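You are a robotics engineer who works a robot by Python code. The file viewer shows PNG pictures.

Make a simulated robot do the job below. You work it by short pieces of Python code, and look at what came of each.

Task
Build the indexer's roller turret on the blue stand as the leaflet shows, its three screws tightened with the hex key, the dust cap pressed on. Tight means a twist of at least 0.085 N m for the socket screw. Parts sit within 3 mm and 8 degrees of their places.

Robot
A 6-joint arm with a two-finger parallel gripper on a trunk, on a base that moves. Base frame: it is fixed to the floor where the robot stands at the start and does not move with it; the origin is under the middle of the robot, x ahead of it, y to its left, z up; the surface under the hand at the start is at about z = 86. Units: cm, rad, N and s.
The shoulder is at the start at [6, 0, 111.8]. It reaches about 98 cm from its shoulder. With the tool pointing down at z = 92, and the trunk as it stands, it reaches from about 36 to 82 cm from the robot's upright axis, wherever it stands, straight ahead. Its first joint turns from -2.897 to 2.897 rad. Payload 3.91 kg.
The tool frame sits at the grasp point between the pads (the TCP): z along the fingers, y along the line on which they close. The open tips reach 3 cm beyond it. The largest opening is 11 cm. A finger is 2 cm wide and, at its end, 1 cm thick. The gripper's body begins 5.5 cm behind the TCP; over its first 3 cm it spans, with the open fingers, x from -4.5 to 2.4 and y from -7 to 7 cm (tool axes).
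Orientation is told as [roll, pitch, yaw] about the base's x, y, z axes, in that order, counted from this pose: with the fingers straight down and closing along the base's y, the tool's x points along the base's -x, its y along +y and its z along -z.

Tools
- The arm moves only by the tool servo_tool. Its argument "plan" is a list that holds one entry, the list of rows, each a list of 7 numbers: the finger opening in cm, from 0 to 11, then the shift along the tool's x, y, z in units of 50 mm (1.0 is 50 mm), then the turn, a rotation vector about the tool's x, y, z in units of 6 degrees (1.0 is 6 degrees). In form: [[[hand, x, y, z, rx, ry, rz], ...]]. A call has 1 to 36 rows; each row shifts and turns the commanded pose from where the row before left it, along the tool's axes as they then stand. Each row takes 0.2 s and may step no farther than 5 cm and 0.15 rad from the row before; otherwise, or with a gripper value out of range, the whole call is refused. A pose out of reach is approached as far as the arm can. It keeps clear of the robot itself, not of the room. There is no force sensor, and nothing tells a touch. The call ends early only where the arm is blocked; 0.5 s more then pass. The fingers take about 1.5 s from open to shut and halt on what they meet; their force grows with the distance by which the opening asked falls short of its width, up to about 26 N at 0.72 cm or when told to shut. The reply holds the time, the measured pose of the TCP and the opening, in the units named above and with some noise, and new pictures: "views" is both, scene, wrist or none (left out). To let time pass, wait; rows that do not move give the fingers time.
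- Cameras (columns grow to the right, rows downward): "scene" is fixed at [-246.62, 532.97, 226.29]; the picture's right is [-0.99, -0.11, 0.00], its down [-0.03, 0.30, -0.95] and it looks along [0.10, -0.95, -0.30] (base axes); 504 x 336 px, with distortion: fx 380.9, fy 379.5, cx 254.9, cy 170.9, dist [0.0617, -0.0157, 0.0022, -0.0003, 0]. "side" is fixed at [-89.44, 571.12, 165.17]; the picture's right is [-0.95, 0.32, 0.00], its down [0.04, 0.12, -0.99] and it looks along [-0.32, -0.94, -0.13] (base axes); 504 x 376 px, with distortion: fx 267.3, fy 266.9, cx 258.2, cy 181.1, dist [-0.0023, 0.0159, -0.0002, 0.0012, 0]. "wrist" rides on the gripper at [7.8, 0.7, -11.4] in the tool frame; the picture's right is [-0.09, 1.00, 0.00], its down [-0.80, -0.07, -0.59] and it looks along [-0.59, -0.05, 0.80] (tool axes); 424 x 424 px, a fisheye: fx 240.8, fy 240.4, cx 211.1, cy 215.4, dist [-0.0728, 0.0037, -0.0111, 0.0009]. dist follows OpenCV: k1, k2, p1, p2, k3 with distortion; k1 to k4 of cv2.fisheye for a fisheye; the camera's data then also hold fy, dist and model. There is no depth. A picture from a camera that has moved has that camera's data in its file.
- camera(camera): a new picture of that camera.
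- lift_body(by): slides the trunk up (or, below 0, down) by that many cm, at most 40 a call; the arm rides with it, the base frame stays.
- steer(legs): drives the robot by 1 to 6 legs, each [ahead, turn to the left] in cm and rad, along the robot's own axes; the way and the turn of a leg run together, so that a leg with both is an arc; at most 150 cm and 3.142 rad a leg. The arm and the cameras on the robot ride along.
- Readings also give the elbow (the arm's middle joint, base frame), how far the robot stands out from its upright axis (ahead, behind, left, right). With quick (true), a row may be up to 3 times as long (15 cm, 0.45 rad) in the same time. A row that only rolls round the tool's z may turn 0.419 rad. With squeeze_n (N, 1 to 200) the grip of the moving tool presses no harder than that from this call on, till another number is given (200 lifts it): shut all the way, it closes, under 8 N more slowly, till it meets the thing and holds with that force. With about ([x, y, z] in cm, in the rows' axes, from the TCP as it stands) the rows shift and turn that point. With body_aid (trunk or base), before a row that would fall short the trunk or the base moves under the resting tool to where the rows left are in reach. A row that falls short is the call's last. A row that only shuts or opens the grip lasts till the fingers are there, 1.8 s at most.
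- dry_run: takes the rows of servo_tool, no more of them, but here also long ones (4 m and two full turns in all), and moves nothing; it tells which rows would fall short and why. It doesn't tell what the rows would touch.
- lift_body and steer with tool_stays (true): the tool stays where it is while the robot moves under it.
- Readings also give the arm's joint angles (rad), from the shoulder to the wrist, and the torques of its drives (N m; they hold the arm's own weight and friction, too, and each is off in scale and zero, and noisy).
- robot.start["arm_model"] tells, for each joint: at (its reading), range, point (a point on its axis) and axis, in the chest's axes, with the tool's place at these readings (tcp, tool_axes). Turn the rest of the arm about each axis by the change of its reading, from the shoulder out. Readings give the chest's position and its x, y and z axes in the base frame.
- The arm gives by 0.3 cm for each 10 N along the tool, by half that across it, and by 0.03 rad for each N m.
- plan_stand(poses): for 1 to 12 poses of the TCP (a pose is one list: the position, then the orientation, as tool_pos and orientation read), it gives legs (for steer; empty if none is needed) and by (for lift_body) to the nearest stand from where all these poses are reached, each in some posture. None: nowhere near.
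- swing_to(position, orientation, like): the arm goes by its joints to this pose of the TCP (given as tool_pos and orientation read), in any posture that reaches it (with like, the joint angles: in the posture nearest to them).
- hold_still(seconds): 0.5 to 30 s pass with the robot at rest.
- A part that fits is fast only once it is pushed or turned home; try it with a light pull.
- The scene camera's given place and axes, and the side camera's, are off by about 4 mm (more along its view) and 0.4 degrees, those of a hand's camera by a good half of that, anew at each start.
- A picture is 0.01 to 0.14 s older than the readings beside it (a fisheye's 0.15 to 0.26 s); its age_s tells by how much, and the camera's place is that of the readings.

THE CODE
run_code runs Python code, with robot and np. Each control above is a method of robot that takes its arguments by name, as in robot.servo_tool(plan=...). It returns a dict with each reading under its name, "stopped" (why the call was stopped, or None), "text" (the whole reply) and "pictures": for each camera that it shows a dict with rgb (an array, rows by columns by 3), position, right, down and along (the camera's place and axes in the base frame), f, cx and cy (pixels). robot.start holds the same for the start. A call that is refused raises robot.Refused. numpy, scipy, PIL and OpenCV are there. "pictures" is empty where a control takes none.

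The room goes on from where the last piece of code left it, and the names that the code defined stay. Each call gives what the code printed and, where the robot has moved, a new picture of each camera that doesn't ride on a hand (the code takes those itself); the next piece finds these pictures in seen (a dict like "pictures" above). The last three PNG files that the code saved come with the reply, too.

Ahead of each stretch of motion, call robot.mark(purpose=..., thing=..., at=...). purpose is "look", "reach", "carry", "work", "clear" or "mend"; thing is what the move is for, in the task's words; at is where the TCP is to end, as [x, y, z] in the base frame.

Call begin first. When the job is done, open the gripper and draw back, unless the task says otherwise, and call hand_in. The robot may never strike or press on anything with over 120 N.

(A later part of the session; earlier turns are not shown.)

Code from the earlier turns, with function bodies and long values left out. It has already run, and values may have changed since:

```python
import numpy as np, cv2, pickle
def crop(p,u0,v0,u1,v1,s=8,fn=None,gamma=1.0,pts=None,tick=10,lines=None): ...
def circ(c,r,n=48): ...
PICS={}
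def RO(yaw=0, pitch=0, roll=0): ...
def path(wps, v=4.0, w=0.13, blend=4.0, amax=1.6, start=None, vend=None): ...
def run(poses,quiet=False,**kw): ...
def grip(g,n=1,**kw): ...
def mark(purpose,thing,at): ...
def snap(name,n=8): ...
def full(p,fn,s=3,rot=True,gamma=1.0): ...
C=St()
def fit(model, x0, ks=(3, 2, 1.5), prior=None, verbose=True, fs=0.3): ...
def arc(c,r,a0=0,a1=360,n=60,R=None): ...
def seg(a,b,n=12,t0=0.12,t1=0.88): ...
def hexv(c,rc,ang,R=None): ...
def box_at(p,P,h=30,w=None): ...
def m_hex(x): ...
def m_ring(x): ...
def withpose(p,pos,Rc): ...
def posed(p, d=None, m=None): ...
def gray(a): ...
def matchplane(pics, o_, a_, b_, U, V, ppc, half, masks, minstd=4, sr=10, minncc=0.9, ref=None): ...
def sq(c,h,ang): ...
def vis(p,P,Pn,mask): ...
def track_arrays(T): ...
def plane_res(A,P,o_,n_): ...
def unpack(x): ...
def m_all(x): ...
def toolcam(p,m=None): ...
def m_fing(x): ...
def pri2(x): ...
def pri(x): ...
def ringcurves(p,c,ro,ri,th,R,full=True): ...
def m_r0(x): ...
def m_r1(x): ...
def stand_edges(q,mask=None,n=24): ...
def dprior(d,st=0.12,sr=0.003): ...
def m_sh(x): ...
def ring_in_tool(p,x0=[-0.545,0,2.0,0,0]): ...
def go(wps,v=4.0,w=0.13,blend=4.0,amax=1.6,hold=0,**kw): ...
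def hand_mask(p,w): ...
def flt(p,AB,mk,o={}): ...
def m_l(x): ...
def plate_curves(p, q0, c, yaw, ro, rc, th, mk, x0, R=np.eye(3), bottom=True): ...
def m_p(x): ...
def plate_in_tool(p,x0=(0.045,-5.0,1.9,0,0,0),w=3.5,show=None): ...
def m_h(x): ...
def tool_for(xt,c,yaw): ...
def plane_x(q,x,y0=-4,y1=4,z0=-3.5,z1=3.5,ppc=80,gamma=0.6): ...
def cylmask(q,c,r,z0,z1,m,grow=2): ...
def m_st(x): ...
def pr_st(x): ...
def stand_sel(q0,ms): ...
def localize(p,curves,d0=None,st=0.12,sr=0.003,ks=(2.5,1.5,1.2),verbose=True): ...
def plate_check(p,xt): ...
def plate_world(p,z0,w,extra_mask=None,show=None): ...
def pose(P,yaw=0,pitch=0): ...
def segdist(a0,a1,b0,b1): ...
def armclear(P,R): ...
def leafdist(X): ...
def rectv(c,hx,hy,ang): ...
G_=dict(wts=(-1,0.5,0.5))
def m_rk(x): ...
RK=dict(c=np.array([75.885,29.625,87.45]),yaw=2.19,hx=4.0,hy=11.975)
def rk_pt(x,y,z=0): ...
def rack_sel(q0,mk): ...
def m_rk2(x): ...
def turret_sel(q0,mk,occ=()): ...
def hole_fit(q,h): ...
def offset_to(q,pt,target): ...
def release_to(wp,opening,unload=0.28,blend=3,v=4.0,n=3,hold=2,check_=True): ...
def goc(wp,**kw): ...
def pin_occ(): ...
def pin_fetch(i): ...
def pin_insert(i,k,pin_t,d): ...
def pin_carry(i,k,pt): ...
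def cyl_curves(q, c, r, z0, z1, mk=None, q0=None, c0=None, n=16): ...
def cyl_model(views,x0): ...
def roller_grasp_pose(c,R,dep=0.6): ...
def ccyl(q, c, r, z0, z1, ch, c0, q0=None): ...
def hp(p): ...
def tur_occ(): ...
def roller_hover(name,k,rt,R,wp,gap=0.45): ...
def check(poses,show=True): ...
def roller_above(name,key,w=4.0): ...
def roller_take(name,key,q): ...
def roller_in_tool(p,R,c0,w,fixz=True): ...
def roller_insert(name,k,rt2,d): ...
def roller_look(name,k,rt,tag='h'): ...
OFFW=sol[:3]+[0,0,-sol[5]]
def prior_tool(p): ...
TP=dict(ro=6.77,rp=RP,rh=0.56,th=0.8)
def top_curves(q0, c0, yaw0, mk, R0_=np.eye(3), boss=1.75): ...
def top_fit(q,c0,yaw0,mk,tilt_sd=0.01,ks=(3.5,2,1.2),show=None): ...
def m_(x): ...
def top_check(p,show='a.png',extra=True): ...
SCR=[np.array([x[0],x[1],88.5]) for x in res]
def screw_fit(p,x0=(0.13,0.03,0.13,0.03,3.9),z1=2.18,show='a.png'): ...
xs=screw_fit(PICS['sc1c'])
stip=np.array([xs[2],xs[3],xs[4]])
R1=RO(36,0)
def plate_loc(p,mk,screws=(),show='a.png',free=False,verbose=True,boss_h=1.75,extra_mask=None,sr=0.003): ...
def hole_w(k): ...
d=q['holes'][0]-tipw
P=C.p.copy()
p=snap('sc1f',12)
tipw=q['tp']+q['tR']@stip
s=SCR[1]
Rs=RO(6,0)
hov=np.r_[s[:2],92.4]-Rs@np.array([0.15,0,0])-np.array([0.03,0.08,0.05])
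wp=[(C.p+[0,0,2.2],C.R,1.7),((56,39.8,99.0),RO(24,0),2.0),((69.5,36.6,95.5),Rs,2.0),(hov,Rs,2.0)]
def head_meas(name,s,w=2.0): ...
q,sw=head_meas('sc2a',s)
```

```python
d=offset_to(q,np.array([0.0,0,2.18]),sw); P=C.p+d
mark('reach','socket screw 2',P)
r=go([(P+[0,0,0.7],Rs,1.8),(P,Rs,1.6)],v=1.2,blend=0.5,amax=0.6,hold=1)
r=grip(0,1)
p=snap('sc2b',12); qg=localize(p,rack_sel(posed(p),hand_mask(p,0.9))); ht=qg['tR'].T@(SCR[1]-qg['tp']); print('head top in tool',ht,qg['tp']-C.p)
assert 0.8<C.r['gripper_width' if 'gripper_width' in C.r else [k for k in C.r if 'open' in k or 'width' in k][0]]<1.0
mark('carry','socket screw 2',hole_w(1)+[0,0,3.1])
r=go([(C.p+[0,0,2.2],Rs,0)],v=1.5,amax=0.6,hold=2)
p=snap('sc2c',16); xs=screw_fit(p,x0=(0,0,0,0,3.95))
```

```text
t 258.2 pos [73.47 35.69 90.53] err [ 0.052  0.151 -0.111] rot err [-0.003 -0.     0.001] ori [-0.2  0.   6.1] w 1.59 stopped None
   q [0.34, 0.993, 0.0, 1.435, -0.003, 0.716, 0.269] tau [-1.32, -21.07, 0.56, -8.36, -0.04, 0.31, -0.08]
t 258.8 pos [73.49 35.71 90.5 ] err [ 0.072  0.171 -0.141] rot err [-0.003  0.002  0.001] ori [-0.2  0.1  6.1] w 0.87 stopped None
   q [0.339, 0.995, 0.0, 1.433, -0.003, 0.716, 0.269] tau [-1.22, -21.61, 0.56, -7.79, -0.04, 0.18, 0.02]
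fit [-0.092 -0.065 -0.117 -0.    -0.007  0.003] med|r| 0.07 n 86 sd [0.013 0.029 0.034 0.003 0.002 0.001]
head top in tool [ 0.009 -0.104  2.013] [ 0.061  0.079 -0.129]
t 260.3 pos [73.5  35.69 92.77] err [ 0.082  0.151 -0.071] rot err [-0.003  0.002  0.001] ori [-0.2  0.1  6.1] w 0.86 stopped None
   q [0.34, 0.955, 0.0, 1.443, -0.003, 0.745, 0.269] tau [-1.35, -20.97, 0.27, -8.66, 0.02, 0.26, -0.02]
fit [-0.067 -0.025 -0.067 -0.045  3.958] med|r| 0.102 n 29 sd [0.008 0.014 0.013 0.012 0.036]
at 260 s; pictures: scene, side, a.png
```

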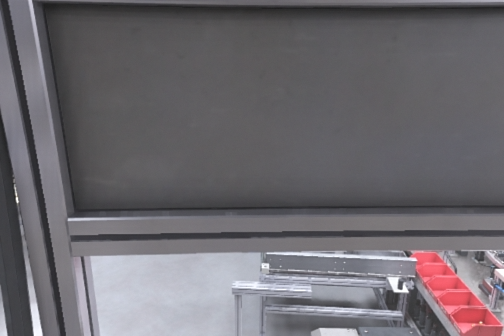

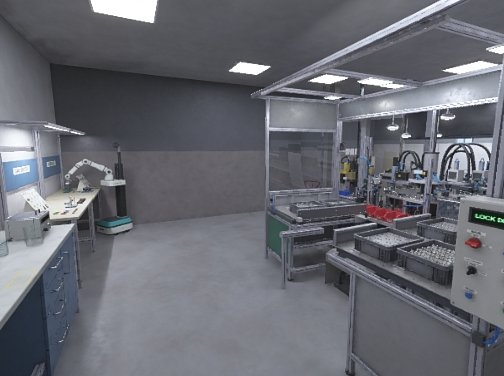

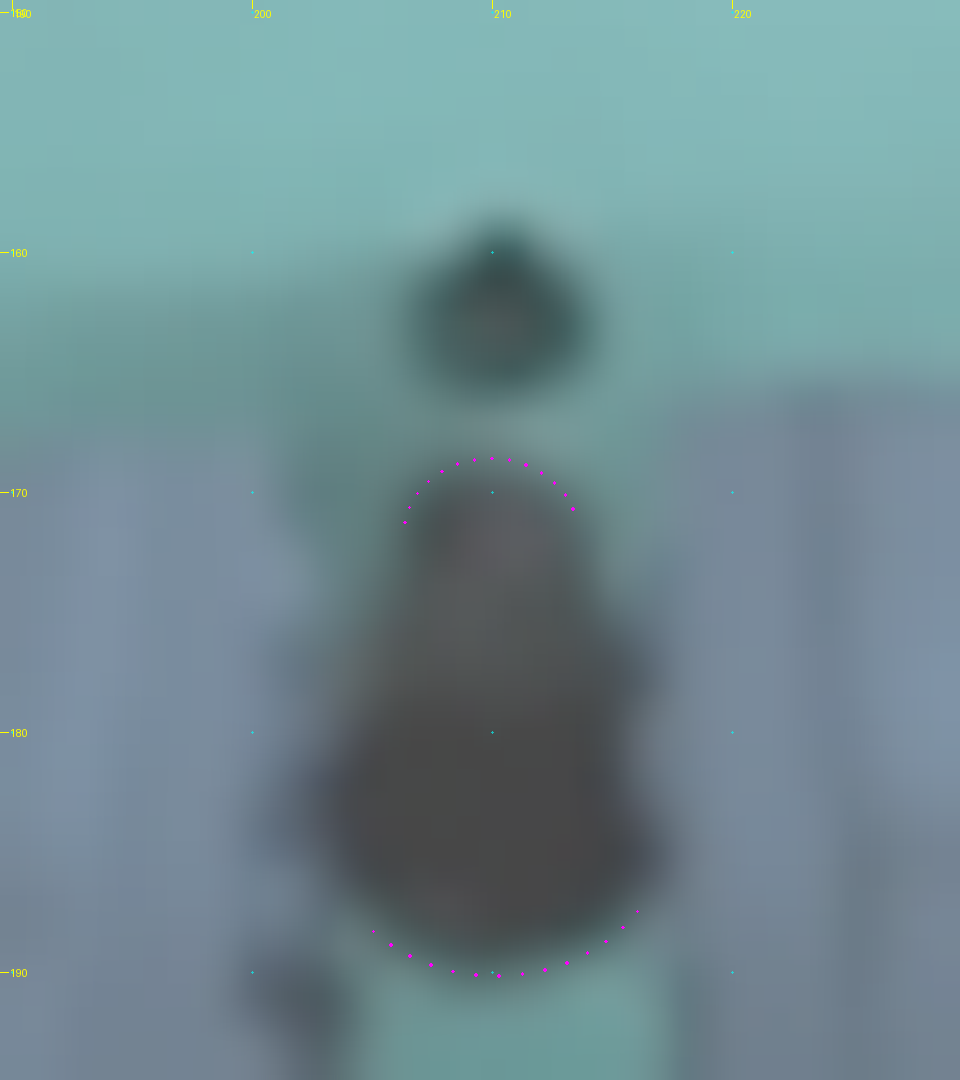

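```python
xs=screw_fit(PICS['sc2c'],x0=(0,0,0,0,3.8),z1=2.03,show=None); stip=xs[2:5].copy()
R1=RO(-23.9,0); H=hole_w(1)
tgt=H+[0,0,0.5]-R1@stip-OFFW; print(H,tgt)
wp=[((71.5,36.5,96.0),RO(4,0),0),((58,40.3,100.0),RO(-10,0),0),(tgt+[0.6,0.1,2.2],RO(-23,0),0),(tgt,R1,0)]
ps=path(wp,v=4.0,blend=2.0,amax=1.2); print(np.array([np.r_[p_[0]+OFFW+p_[1]@stip] for p_ in ps]).round(1))
r=goc(wp,v=4.0,blend=2.0,amax=1.2,hold=2)
p=snap('sc2d',12); q=plate_loc(p,hand_mask(p,0.3),screws=(0,)); tipw=q['tp']+q['tR']@stip; print(tipw, q['holes'][1]-tipw)
```

```text
fit [ 0.022 -0.018  0.022 -0.036  3.768] med|r| 0.103 n 29 sd [0.008 0.014 0.013 0.011 0.035]
[42.068 40.732 93.82 ] [41.924 40.647 98.014]
[[73.1 35.8 89.9]
 [72.  36.4 91.6]
 [69.4 37.2 93. ]
 [65.7 38.3 94.1]
 [62.  39.3 95.2]
 [58.3 40.2 96.2]
 [54.3 40.5 96.4]
 [50.3 40.6 96.4]
 [46.4 40.7 96.5]
 [43.2 40.8 96.4]
 [42.3 40.8 95.1]
 [42.1 40.7 94.3]]
{'fore': 6.49, 'wrist': 6.87, 'body': 4.98, 'cam': 7.22, 'fing': 12.17, 'wall': 15.88, 'limit': 0.27, 'reach': -0.0, 'table': 4.52, 'dq': 0.12, 'q5min': 0.36} [-0.09  0.48  0.    2.3   0.    0.36  1.22]
t 263.1 pos [41.9  40.8  97.99] err [-0.024  0.153 -0.024] rot err [-0.003 -0.003  0.001] ori [ -0.1  -0.2 -23.8] w 0.86 stopped None
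   q [-0.094, 0.483, 0.0, 2.292, -0.01, 0.368, 1.232] tau [-0.95, -13.39, -0.15, -5.24, 0.11, 0.31, -0.16]
fit [ 0.037  0.054 -0.033 -0.001  0.001 -0.     6.783  0.57   0.29  -0.007  0.029 -0.001 -0.001  0.   ] med|r| 0.103 n 172 sd [0.024 0.025 0.019 0.002 0.002 0.001 0.009 0.005 0.03  0.016 0.017 0.017 0.069 0.002]
tool [42.042 40.839 98.008] tool-cmd [ 0.118  0.192 -0.006] ori [ -0.19  -0.1  -23.89] plate [44.251 39.791 93.819] 36.12
[42.009 40.801 94.24 ] [ 0.052 -0.041 -0.422]
at 263 s; pictures: scene, side, a.png
```

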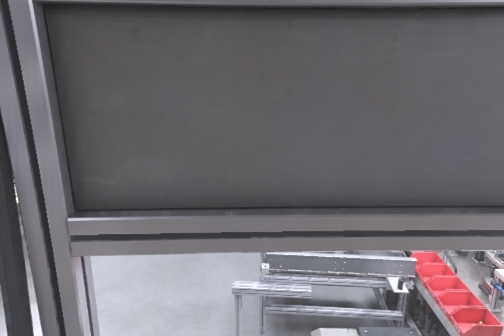

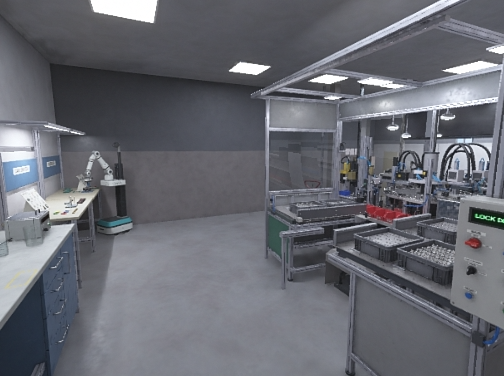

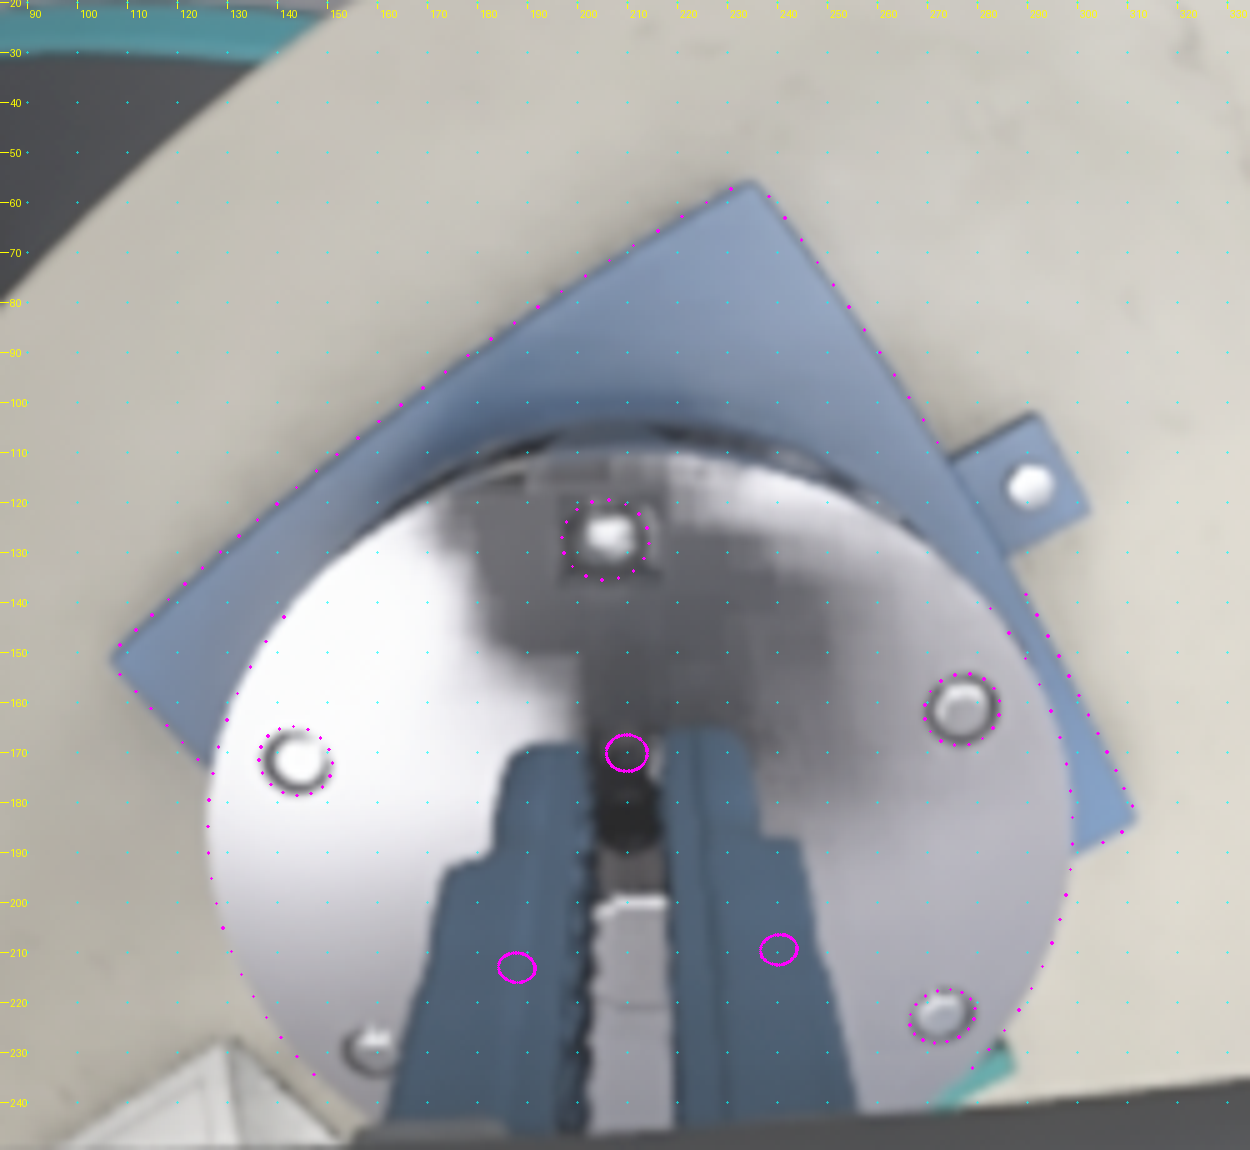

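```python
def enter(q,k,R1,screws,nm):
    tipw=q['tp']+q['tR']@stip; d=q['holes'][k]-tipw; P=C.p+d; off0=(q['tp']-C.p)[2]
    run([(P+[0,0,z],R1,0) for z in (0.25,0.1,-0.1,-0.3,-0.3,-0.3)])
    p=snap(nm,12); q=plate_loc(p,hand_mask(p,0.3),screws=screws,show=None); tipw=q['tp']+q['tR']@stip; print(tipw, q['holes'][k]-tipw,'give',round((q['tp']-C.p)[2]-off0,3))
    crop(q,190,150,230,195,24,'a.png',gamma=0.55,pts=circ(q['holes'][k],0.3))
    return q
q=enter(q,1,R1,(0,),'sc2e'); print(screw_fit(PICS['sc2e'],x0=xs,z1=2.03,show=None))
```

```text
t 264.4 pos [42.04 40.74 97.23] err [ 0.064  0.134 -0.062] rot err [-0.003 -0.003  0.001] ori [ -0.1  -0.2 -23.8] w 0.86 stopped None
   q [-0.091, 0.503, 0.0, 2.292, -0.01, 0.351, 1.229] tau [-0.95, -13.6, 0.5, -5.16, 0.08, 0.24, -0.03]
fit [ 0.01   0.129 -0.065 -0.005  0.001  0.001  6.775  0.563  0.29  -0.02   0.056 -0.003 -0.002  0.   ] med|r| 0.112 n 172 sd [0.024 0.029 0.022 0.003 0.002 0.001 0.009 0.005 0.03  0.021 0.02  0.018 0.069 0.002]
tool [42.132 40.801 97.254] tool-cmd [ 0.156  0.195 -0.038] ori [ -0.41  -0.23 -23.83] plate [44.238 39.818 93.817] 36.12
[42.101 40.746 93.487] [-0.053  0.042  0.331] give -0.032
fit [-0.031 -0.057 -0.031  0.043  3.776] med|r| 0.136 n 23 sd [0.011 0.025 0.015 0.013 0.046]
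[-0.031 -0.057 -0.031  0.043  3.776]
at 264 s; pictures: scene, side, a.png
```

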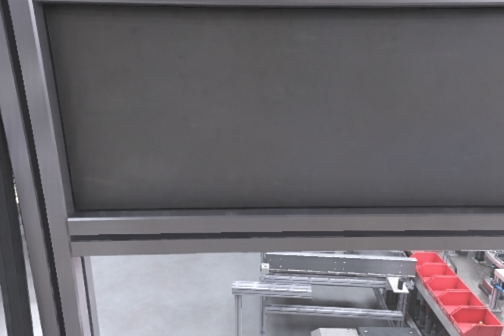

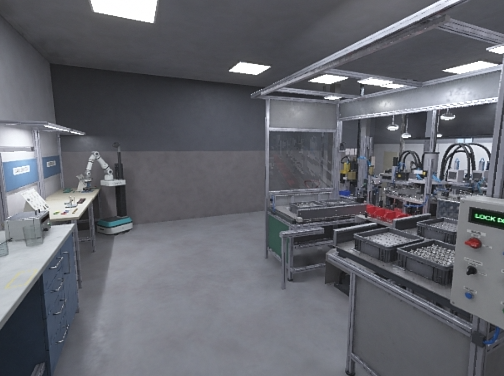

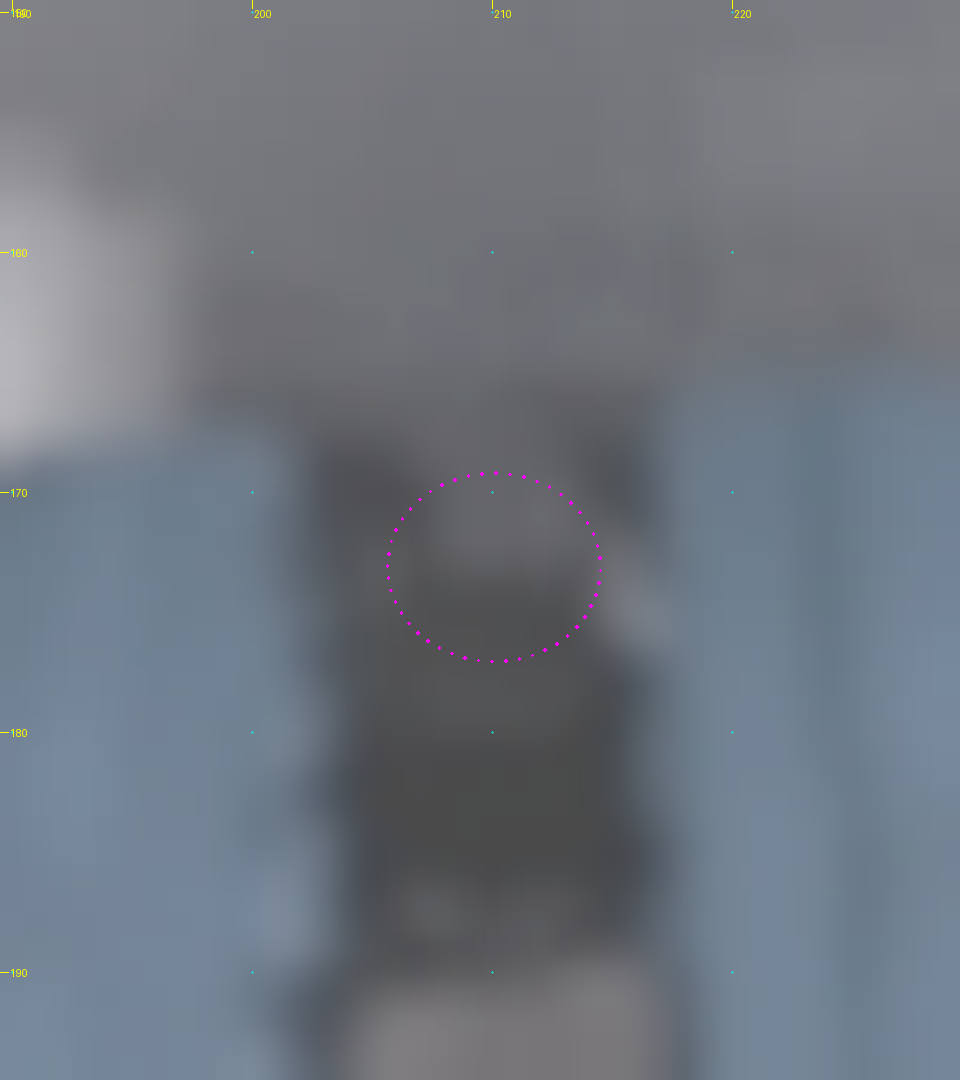

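```python
def seat(q,k,R1,screws,nm,corr=0.5):
    tipw=q['tp']+q['tR']@stip; d=q['holes'][k]-tipw; P=C.p+np.r_[corr*d[:2],0]; off0=(q['tp']-C.p)[2]
    dz=92.89-tipw[2]
    run([(P+[0,0,dz*f],R1,0) for f in (0.35,0.68,0.9,1,1,1)])
    p=snap(nm,12); q=plate_loc(p,hand_mask(p,0.3),screws=screws,show=None); tipw=q['tp']+q['tR']@stip; print(tipw, q['holes'][k]-tipw,'give',round((q['tp']-C.p)[2]-off0,3))
    crop(q,190,150,230,195,24,'a.png',gamma=0.55,pts=circ(q['holes'][k],0.3))
    return q
q=seat(q,1,R1,(0,),'sc2f')
```

```text
t 265.7 pos [41.96 40.7  96.73] err [0.01  0.073 0.034] rot err [-0.003 -0.003  0.001] ori [ -0.1  -0.2 -23.8] w 0.86 stopped None
   q [-0.091, 0.513, 0.0, 2.292, -0.012, 0.339, 1.23] tau [-1.19, -12.92, 0.06, -4.77, 0.12, 0.02, -0.14]
fit [ 0.005  0.079  0.065 -0.004 -0.001  0.001  6.791  0.56   0.29  -0.014  0.046 -0.027  0.019  0.   ] med|r| 0.085 n 158 sd [0.021 0.025 0.023 0.002 0.002 0.001 0.01  0.005 0.03  0.019 0.018 0.03  0.069 0.002]
tool [42.107 40.779 96.858] tool-cmd [0.157 0.152 0.162] ori [ -0.27  -0.33 -23.84] plate [44.244 39.808 93.793] 36.14
[42.085 40.731 93.09 ] [-0.032  0.046  0.703] give 0.2
at 266 s; pictures: scene, side, a.png
```

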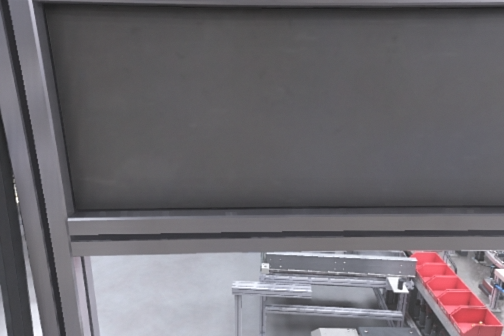

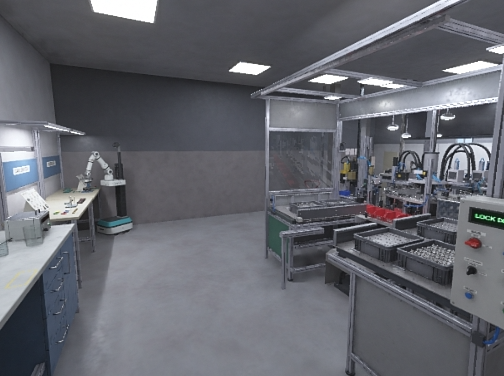

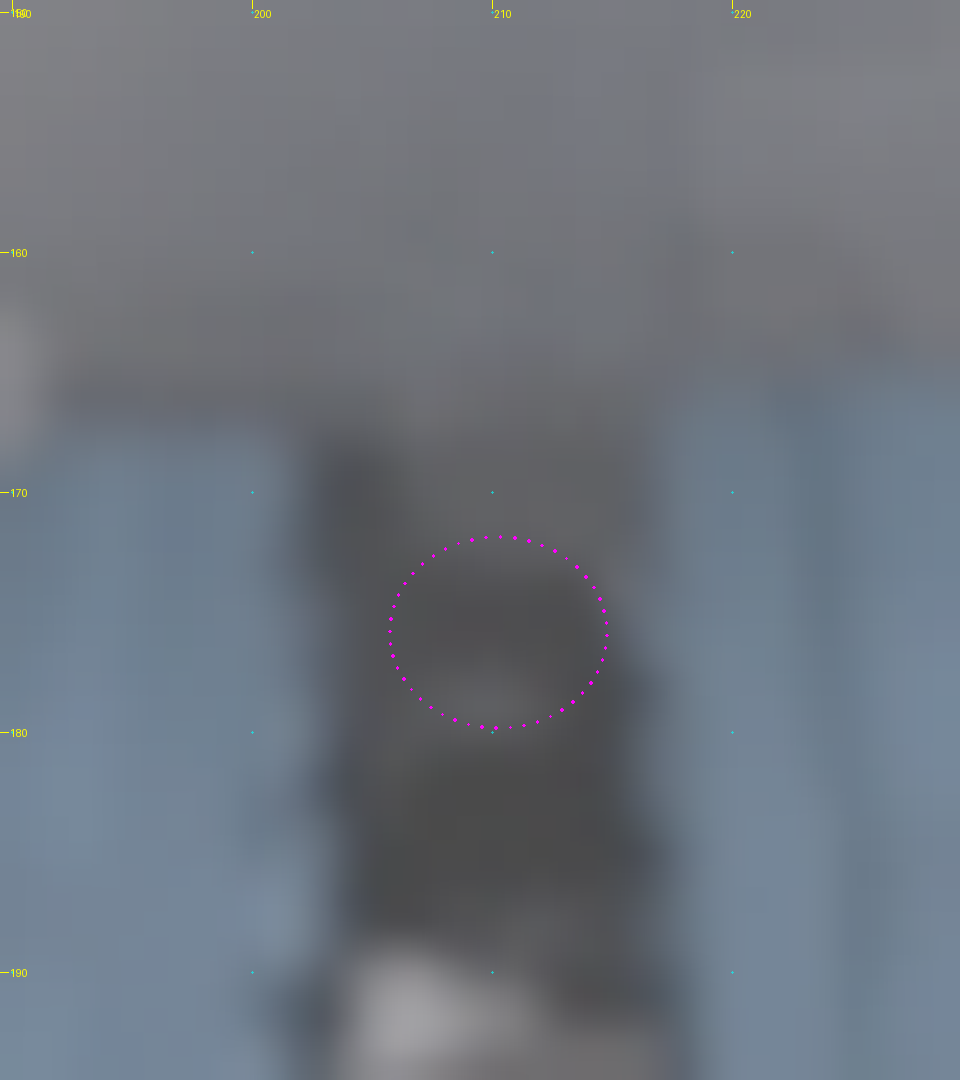

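```python
s=SCR[2]; Rs=RO(-55,0)
hov=np.r_[s[:2],92.4]-Rs@np.array([0.15,0,0])-np.array([0.05,0.1,0.0])
wp=[(C.p+[0,0,2.5],C.R,1.7),((57,39.8,99.3),RO(-36,0),2.0),((69.5,35.5,96.0),RO(-52,0),2.0),(hov+[-0.4,0.5,0.8],Rs,2.0),(hov,Rs,2.0)]
ps=path(wp,v=4.0,blend=1.6,start=(C.p+[0,0,0.2],C.R,1.7)); check(ps); print(np.array([p_[0] for p_ in ps]).round(1))
```

```text
{'fore': 4.69, 'wrist': 5.66, 'body': 2.75, 'cam': 10.49, 'fing': 10.31, 'wall': 12.14, 'limit': 0.27, 'reach': -0.0, 'table': 3.34, 'dq': 0.1, 'q5min': 0.36} [ 0.41  0.94  0.    1.5  -0.    0.71  1.26]
[[41.9 40.6 97.9]
 [43.3 40.6 99.2]
 [47.1 40.3 99.2]
 [51.  40.1 99.3]
 [54.9 39.9 99.3]
 [58.6 39.2 98.9]
 [62.2 38.  97.9]
 [65.8 36.8 97. ]
 [69.3 35.5 96. ]
 [71.8 33.3 94.3]
 [73.3 31.8 93.1]
 [73.7 31.3 92.4]]
at 266 s; pictures: none, as the robot has not moved
```

```python
mark('reach','socket screw 3',hov)
wp=[(C.p+[0,0,3.2],C.R,1.7),((57,39.8,99.6),RO(-36,0),2.0),((69.5,35.8,96.0),RO(-52,0),2.0),(hov+[-0.4,0.5,0.8],Rs,2.0),(hov,Rs,2.0)]
ps=path(wp,v=3.6,blend=1.2,start=(C.p+[0,0,0.2],C.R,1.7)); print(np.array([p_[0] for p_ in ps[:4]]).round(1))
r=release_to(wp,1.7,unload=0.2,blend=1.2,v=3.6,hold=2)
q,sw=head_meas('sc3a',s); print(sw-s, offset_to(q,np.array([0.15,0,2.18]),sw))
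ql=localize(PICS['sc3a'],rack_sel(q,hand_mask(PICS['sc3a'],2.0))); print(ql['tp']-C.p, offset_to(ql,np.array([0.15,0,2.18]),s))
full(PICS['sc3a'],'now.png')
```

```text
[[41.9 40.6 98. ]
 [42.7 40.6 99.8]
 [46.1 40.4 99.8]
 [49.7 40.2 99.7]]
{'fore': 4.69, 'wrist': 5.94, 'body': 3.02, 'cam': 10.66, 'fing': 10.27, 'wall': 12.14, 'limit': 0.27, 'reach': -0.0, 'table': 3.34, 'dq': 0.09, 'q5min': 0.36} [ 0.41  0.94  0.    1.5  -0.    0.71  1.26]
t 269.7 pos [73.79 31.55 92.5 ] err [0.103 0.253 0.1  ] rot err [-0.001  0.003  0.003] ori [ -0.2   0.1 -54.8] w 1.99 stopped None
   q [0.407, 0.941, 0.0, 1.487, 0.0, 0.716, 1.262] tau [-1.37, -21.54, 0.28, -7.78, -0.04, 0.07, 0.0]
fit [73.584 31.545] med|r| 0.212 n 44 sd [0.008 0.011]
[-0.067  0.025  0.   ] [-0.187 -0.015 -1.817]
fit [ 0.004 -0.112 -0.013 -0.002  0.     0.002] med|r| 0.053 n 34 sd [0.064 0.044 0.106 0.004 0.003 0.002]
[0.177 0.03  0.084] [-0.124  0.076 -1.804]
at 270 s; pictures: scene, side, a.png, now.png
```

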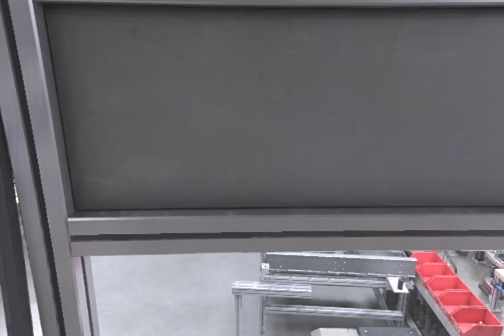

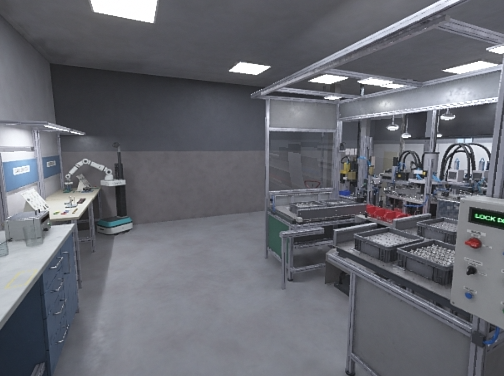

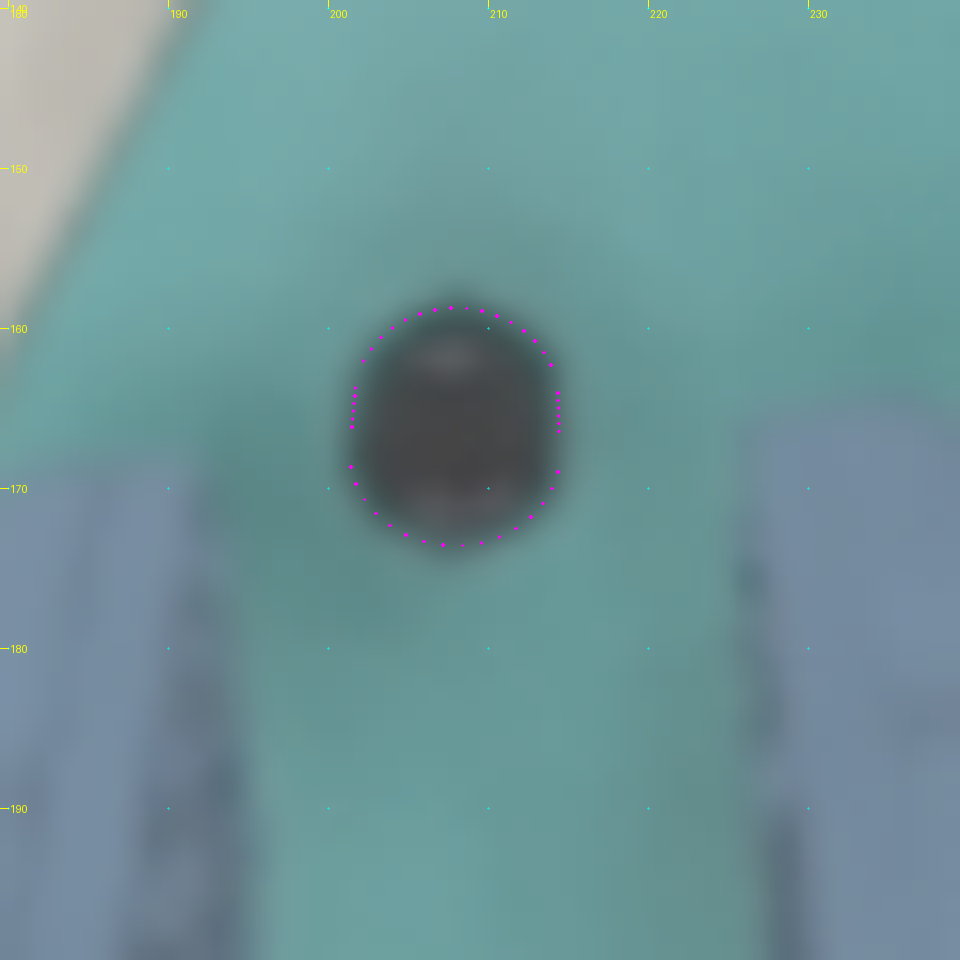

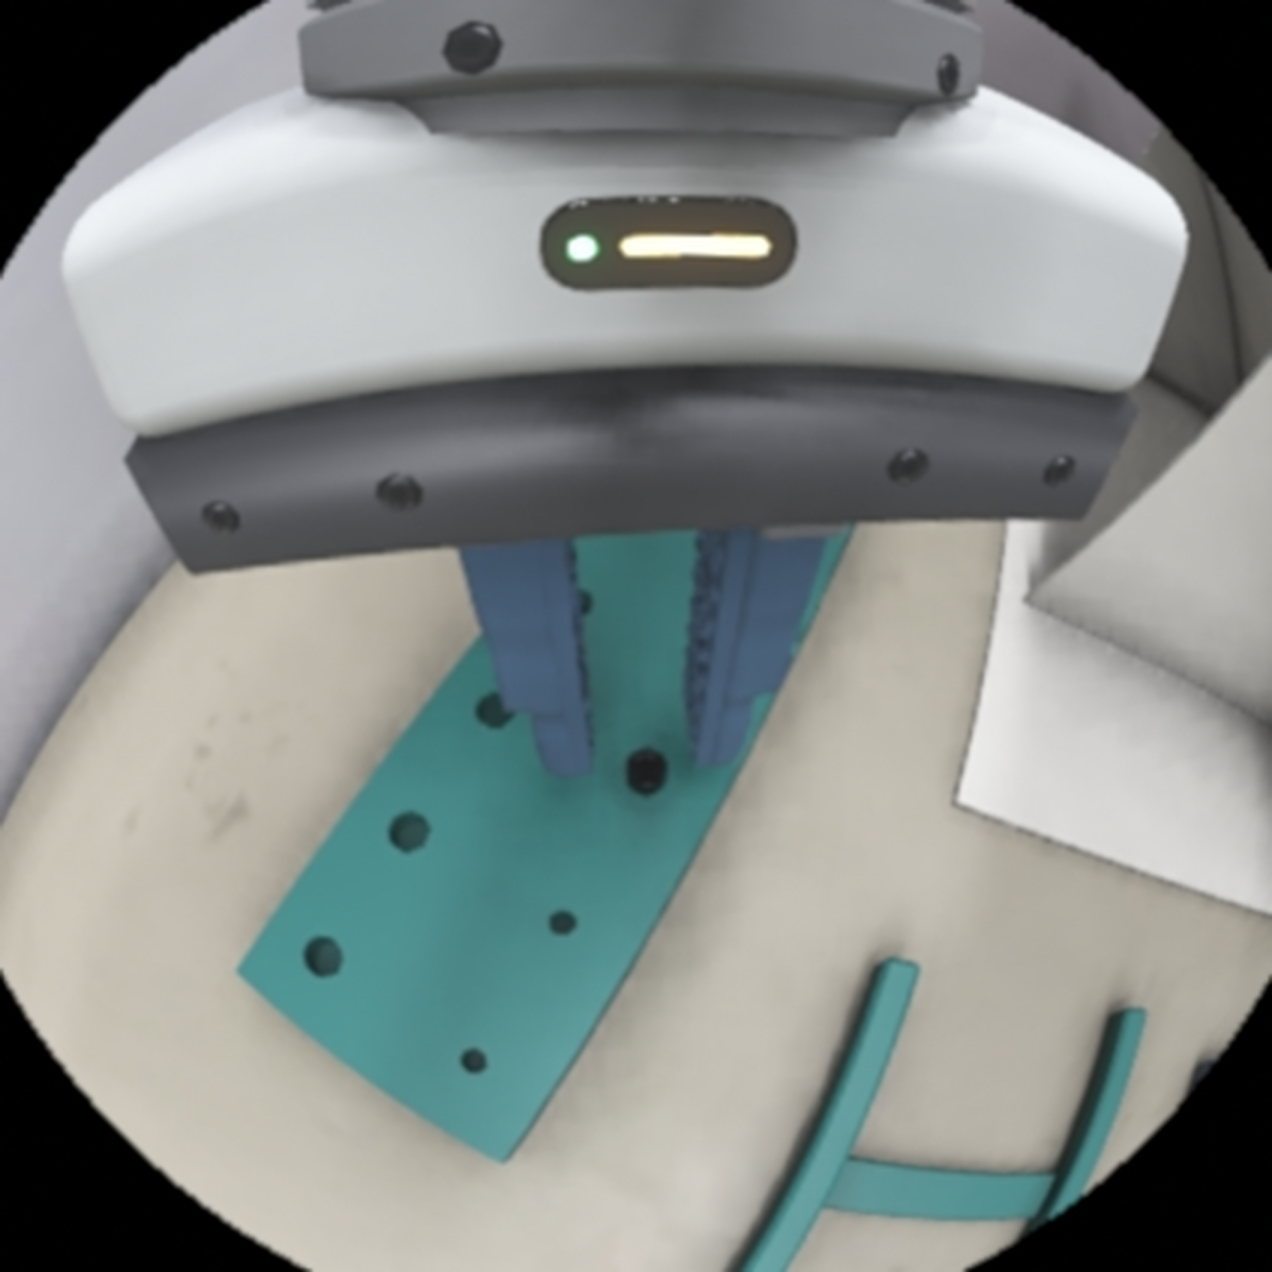

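```python
RH_S=[np.array([s_[0],s_[1],87.45]) for s_ in SCR]
RH_P=[np.array(rk_pt(2.21,10-4*i)) for i in range(6)]
def rack_loc(p,mk,empty=(0,1,2),show=None,verbose=True,st=0.12,sr=0.003):
    q0=posed(p); cur=[]
    V=rectv(RK['c'],RK['hx'],RK['hy'],RK['yaw'])
    for i in range(4):
        n=40 if i in(1,3) else 16; A,B=seg(V[i],V[i+1],n,.04,.96); nn=(V[i]+V[i+1])/2-RK['c']; nn/=np.linalg.norm(nn)
        f=(q0['position']-A)@nn/np.linalg.norm(q0['position']-A,axis=1); ok=vis(q0,A,B,mk)&((f<0.0)|(f>0.3))
        if ok.any(): cur.append((A[ok],B[ok],dict(wts=(0,1,0)) if f.mean()>0.05 else G_))
    for h,r_ in [(RH_S[k],0.29) for k in empty]+[(h,0.55) for h in RH_P]:
        A,B=arc(h,r_,0,360,16)
        if vis(q0,A,None,mk).all(): cur.append((A,B,dict(thr=3)))
    q=localize(p,cur,ks=(3,2,1.2),verbose=verbose,st=st,sr=sr)
    if show: crop(q,60,0,360,280,4,show,pts=np.concatenate([c[0] for c in cur]),gamma=0.8)
    return q
d=np.array([-0.165,0.02,-1.81]); P=C.p+d
mark('reach','socket screw 3',P)
r=go([(P+[0,0,0.7],Rs,1.8),(P,Rs,1.6)],v=1.2,blend=0.5,amax=0.6,hold=1)
r=grip(0,1)
p=snap('sc3b',12); qg=rack_loc(p,hand_mask(p,0.9),empty=(0,1),show='b.png'); ht=qg['tR'].T@(SCR[2]-qg['tp']); print('head top in tool',ht,qg['tp']-C.p)
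assert 0.8<C.r['gripper_width' if 'gripper_width' in C.r else [k for k in C.r if 'open' in k or 'width' in k][0]]<1.0
mark('carry','socket screw 3',hole_w(2)+[0,0,3.1])
r=go([(C.p+[0,0,2.2],Rs,0)],v=1.5,amax=0.6,hold=2)
p=snap('sc3c',16); xs=screw_fit(p,x0=(0.15,0,0.15,0,ht[2]+1.76),z1=ht[2])
```

```text
t 270.6 pos [73.6  31.4  90.56] err [ 0.078  0.083 -0.03 ] rot err [-0.001  0.003  0.003] ori [ -0.2   0.1 -54.8] w 1.62 stopped None
   q [0.405, 0.97, 0.0, 1.489, -0.002, 0.684, 1.264] tau [-1.21, -21.41, 0.58, -7.53, -0.05, 0.13, -0.11]
t 271.4 pos [73.52 31.47 90.73] err [-0.002  0.153  0.14 ] rot err [-0.001  0.003  0.003] ori [ -0.2   0.1 -54.8] w 0.83 stopped None
   q [0.405, 0.97, 0.0, 1.489, -0.002, 0.686, 1.264] tau [-0.79, -21.43, 0.6, -7.65, 0.05, 0.13, -0.05]
fit [ 0.044 -0.021 -0.124 -0.002  0.003  0.005] med|r| 0.115 n 105 sd [0.018 0.013 0.035 0.003 0.004 0.002]
head top in tool [0.115 0.037 2.068] [ 0.175  0.094 -0.022]
t 272.7 pos [73.46 31.53 92.73] err [-0.062  0.213 -0.06 ] rot err [-0.001  0.003  0.003] ori [ -0.2   0.1 -54.8] w 0.83 stopped None
   q [0.405, 0.932, 0.0, 1.496, -0.002, 0.717, 1.264] tau [-1.07, -21.33, 0.4, -8.36, -0.06, 0.25, -0.09]
fit [ 0.082 -0.02   0.082  0.012  4.146] med|r| 0.101 n 29 sd [0.008 0.012 0.013 0.018 0.043]
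at 273 s; pictures: scene, side, b.png, a.png
```

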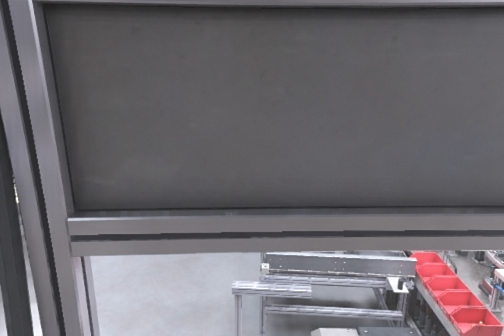

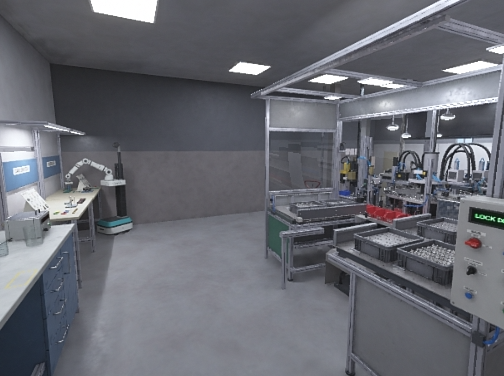

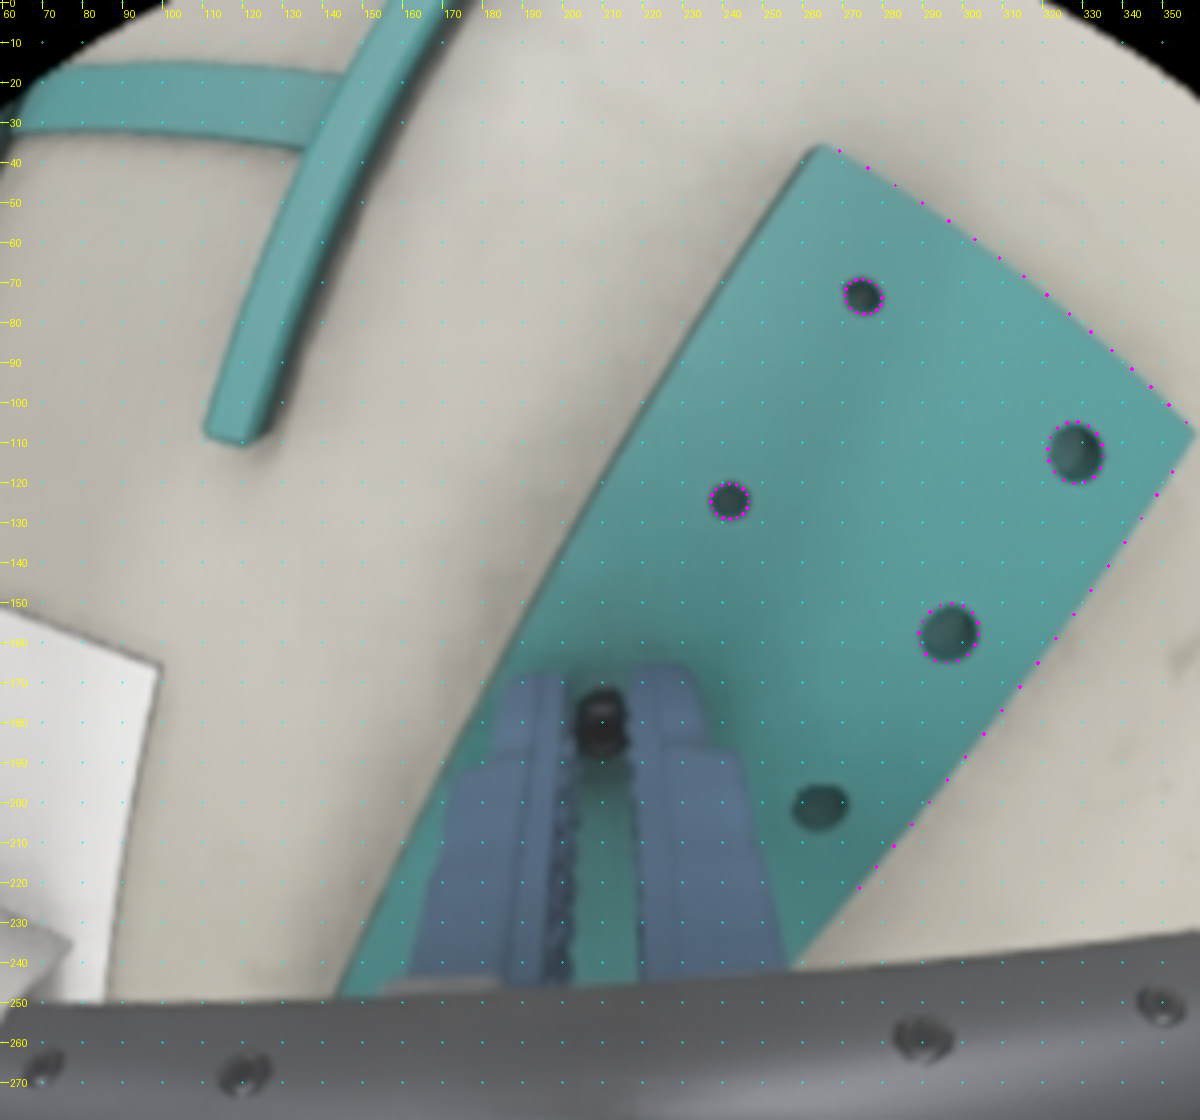

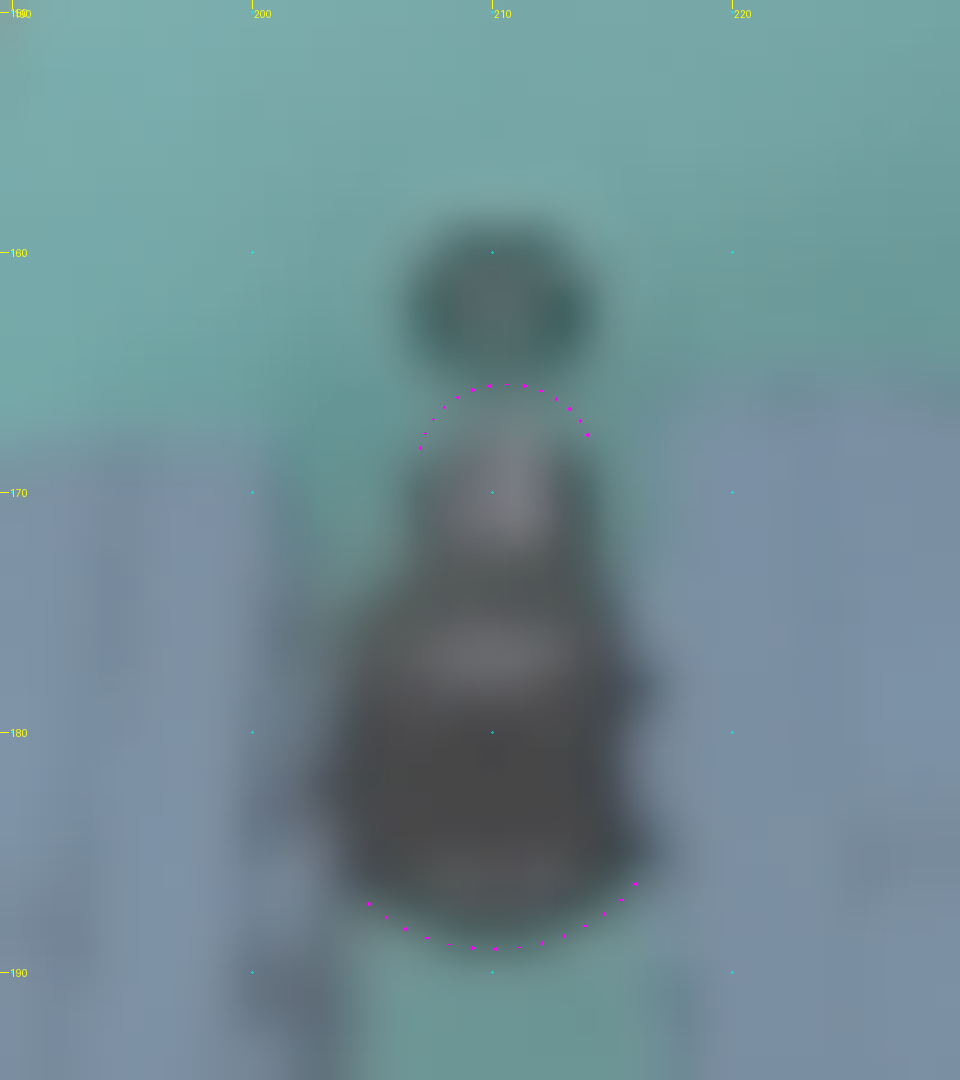

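```python
stip=np.array([0.09,-0.01,3.82])
R1=RO(-83.9,0); H=hole_w(2)
tgt=H+[0,0,0.5]-R1@stip-OFFW+[0,0,0.06]; print(H,tgt)
wp=[((72.0,34.5,96.0),RO(-57,0),0),((60,39.6,99.5),RO(-68,0),0),(tgt+[1.5,0.2,1.4],RO(-83,0),0),(tgt,R1,0)]
r=goc(wp,v=4.0,blend=2.5,amax=1.2,hold=2)
p=snap('sc3d',12); q=plate_loc(p,hand_mask(p,0.3),screws=(0,1)); tipw=q['tp']+q['tR']@stip; print(tipw, q['holes'][2]-tipw)
```

```text
[44.513 37.381 93.82 ] [44.355 37.183 98.127]
{'fore': 5.2, 'wrist': 6.14, 'body': 3.43, 'cam': 11.13, 'fing': 10.59, 'wall': 12.51, 'limit': 0.25, 'reach': -0.0, 'table': 4.3, 'dq': 0.12, 'q5min': 0.36} [0.02 0.47 0.   2.32 0.   0.36 2.16]
t 275.7 pos [44.28 37.29 98.08] err [-0.075  0.107 -0.047] rot err [-0.001 -0.002  0.003] ori [  0.1  -0.1 -83.7] w 0.83 stopped None
   q [0.017, 0.471, 0.0, 2.311, -0.007, 0.358, 2.164] tau [-0.67, -13.21, 0.65, -5.28, 0.04, 0.29, -0.09]
fit [-0.01   0.067  0.025 -0.001 -0.003 -0.001  6.785  0.55   0.29   0.006  0.024 -0.    -0.05   0.   ] med|r| 0.113 n 197 sd [0.026 0.025 0.02  0.002 0.002 0.001 0.007 0.004 0.03  0.016 0.016 0.017 0.08  0.002]
tool [44.456 37.337 98.176] tool-cmd [0.101 0.154 0.05 ] ori [  0.28  -0.17 -83.88] plate [44.264 39.786 93.82 ] 36.07
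[44.456 37.416 94.356] [ 0.061 -0.012 -0.536]
at 276 s; pictures: scene, side, a.png
```

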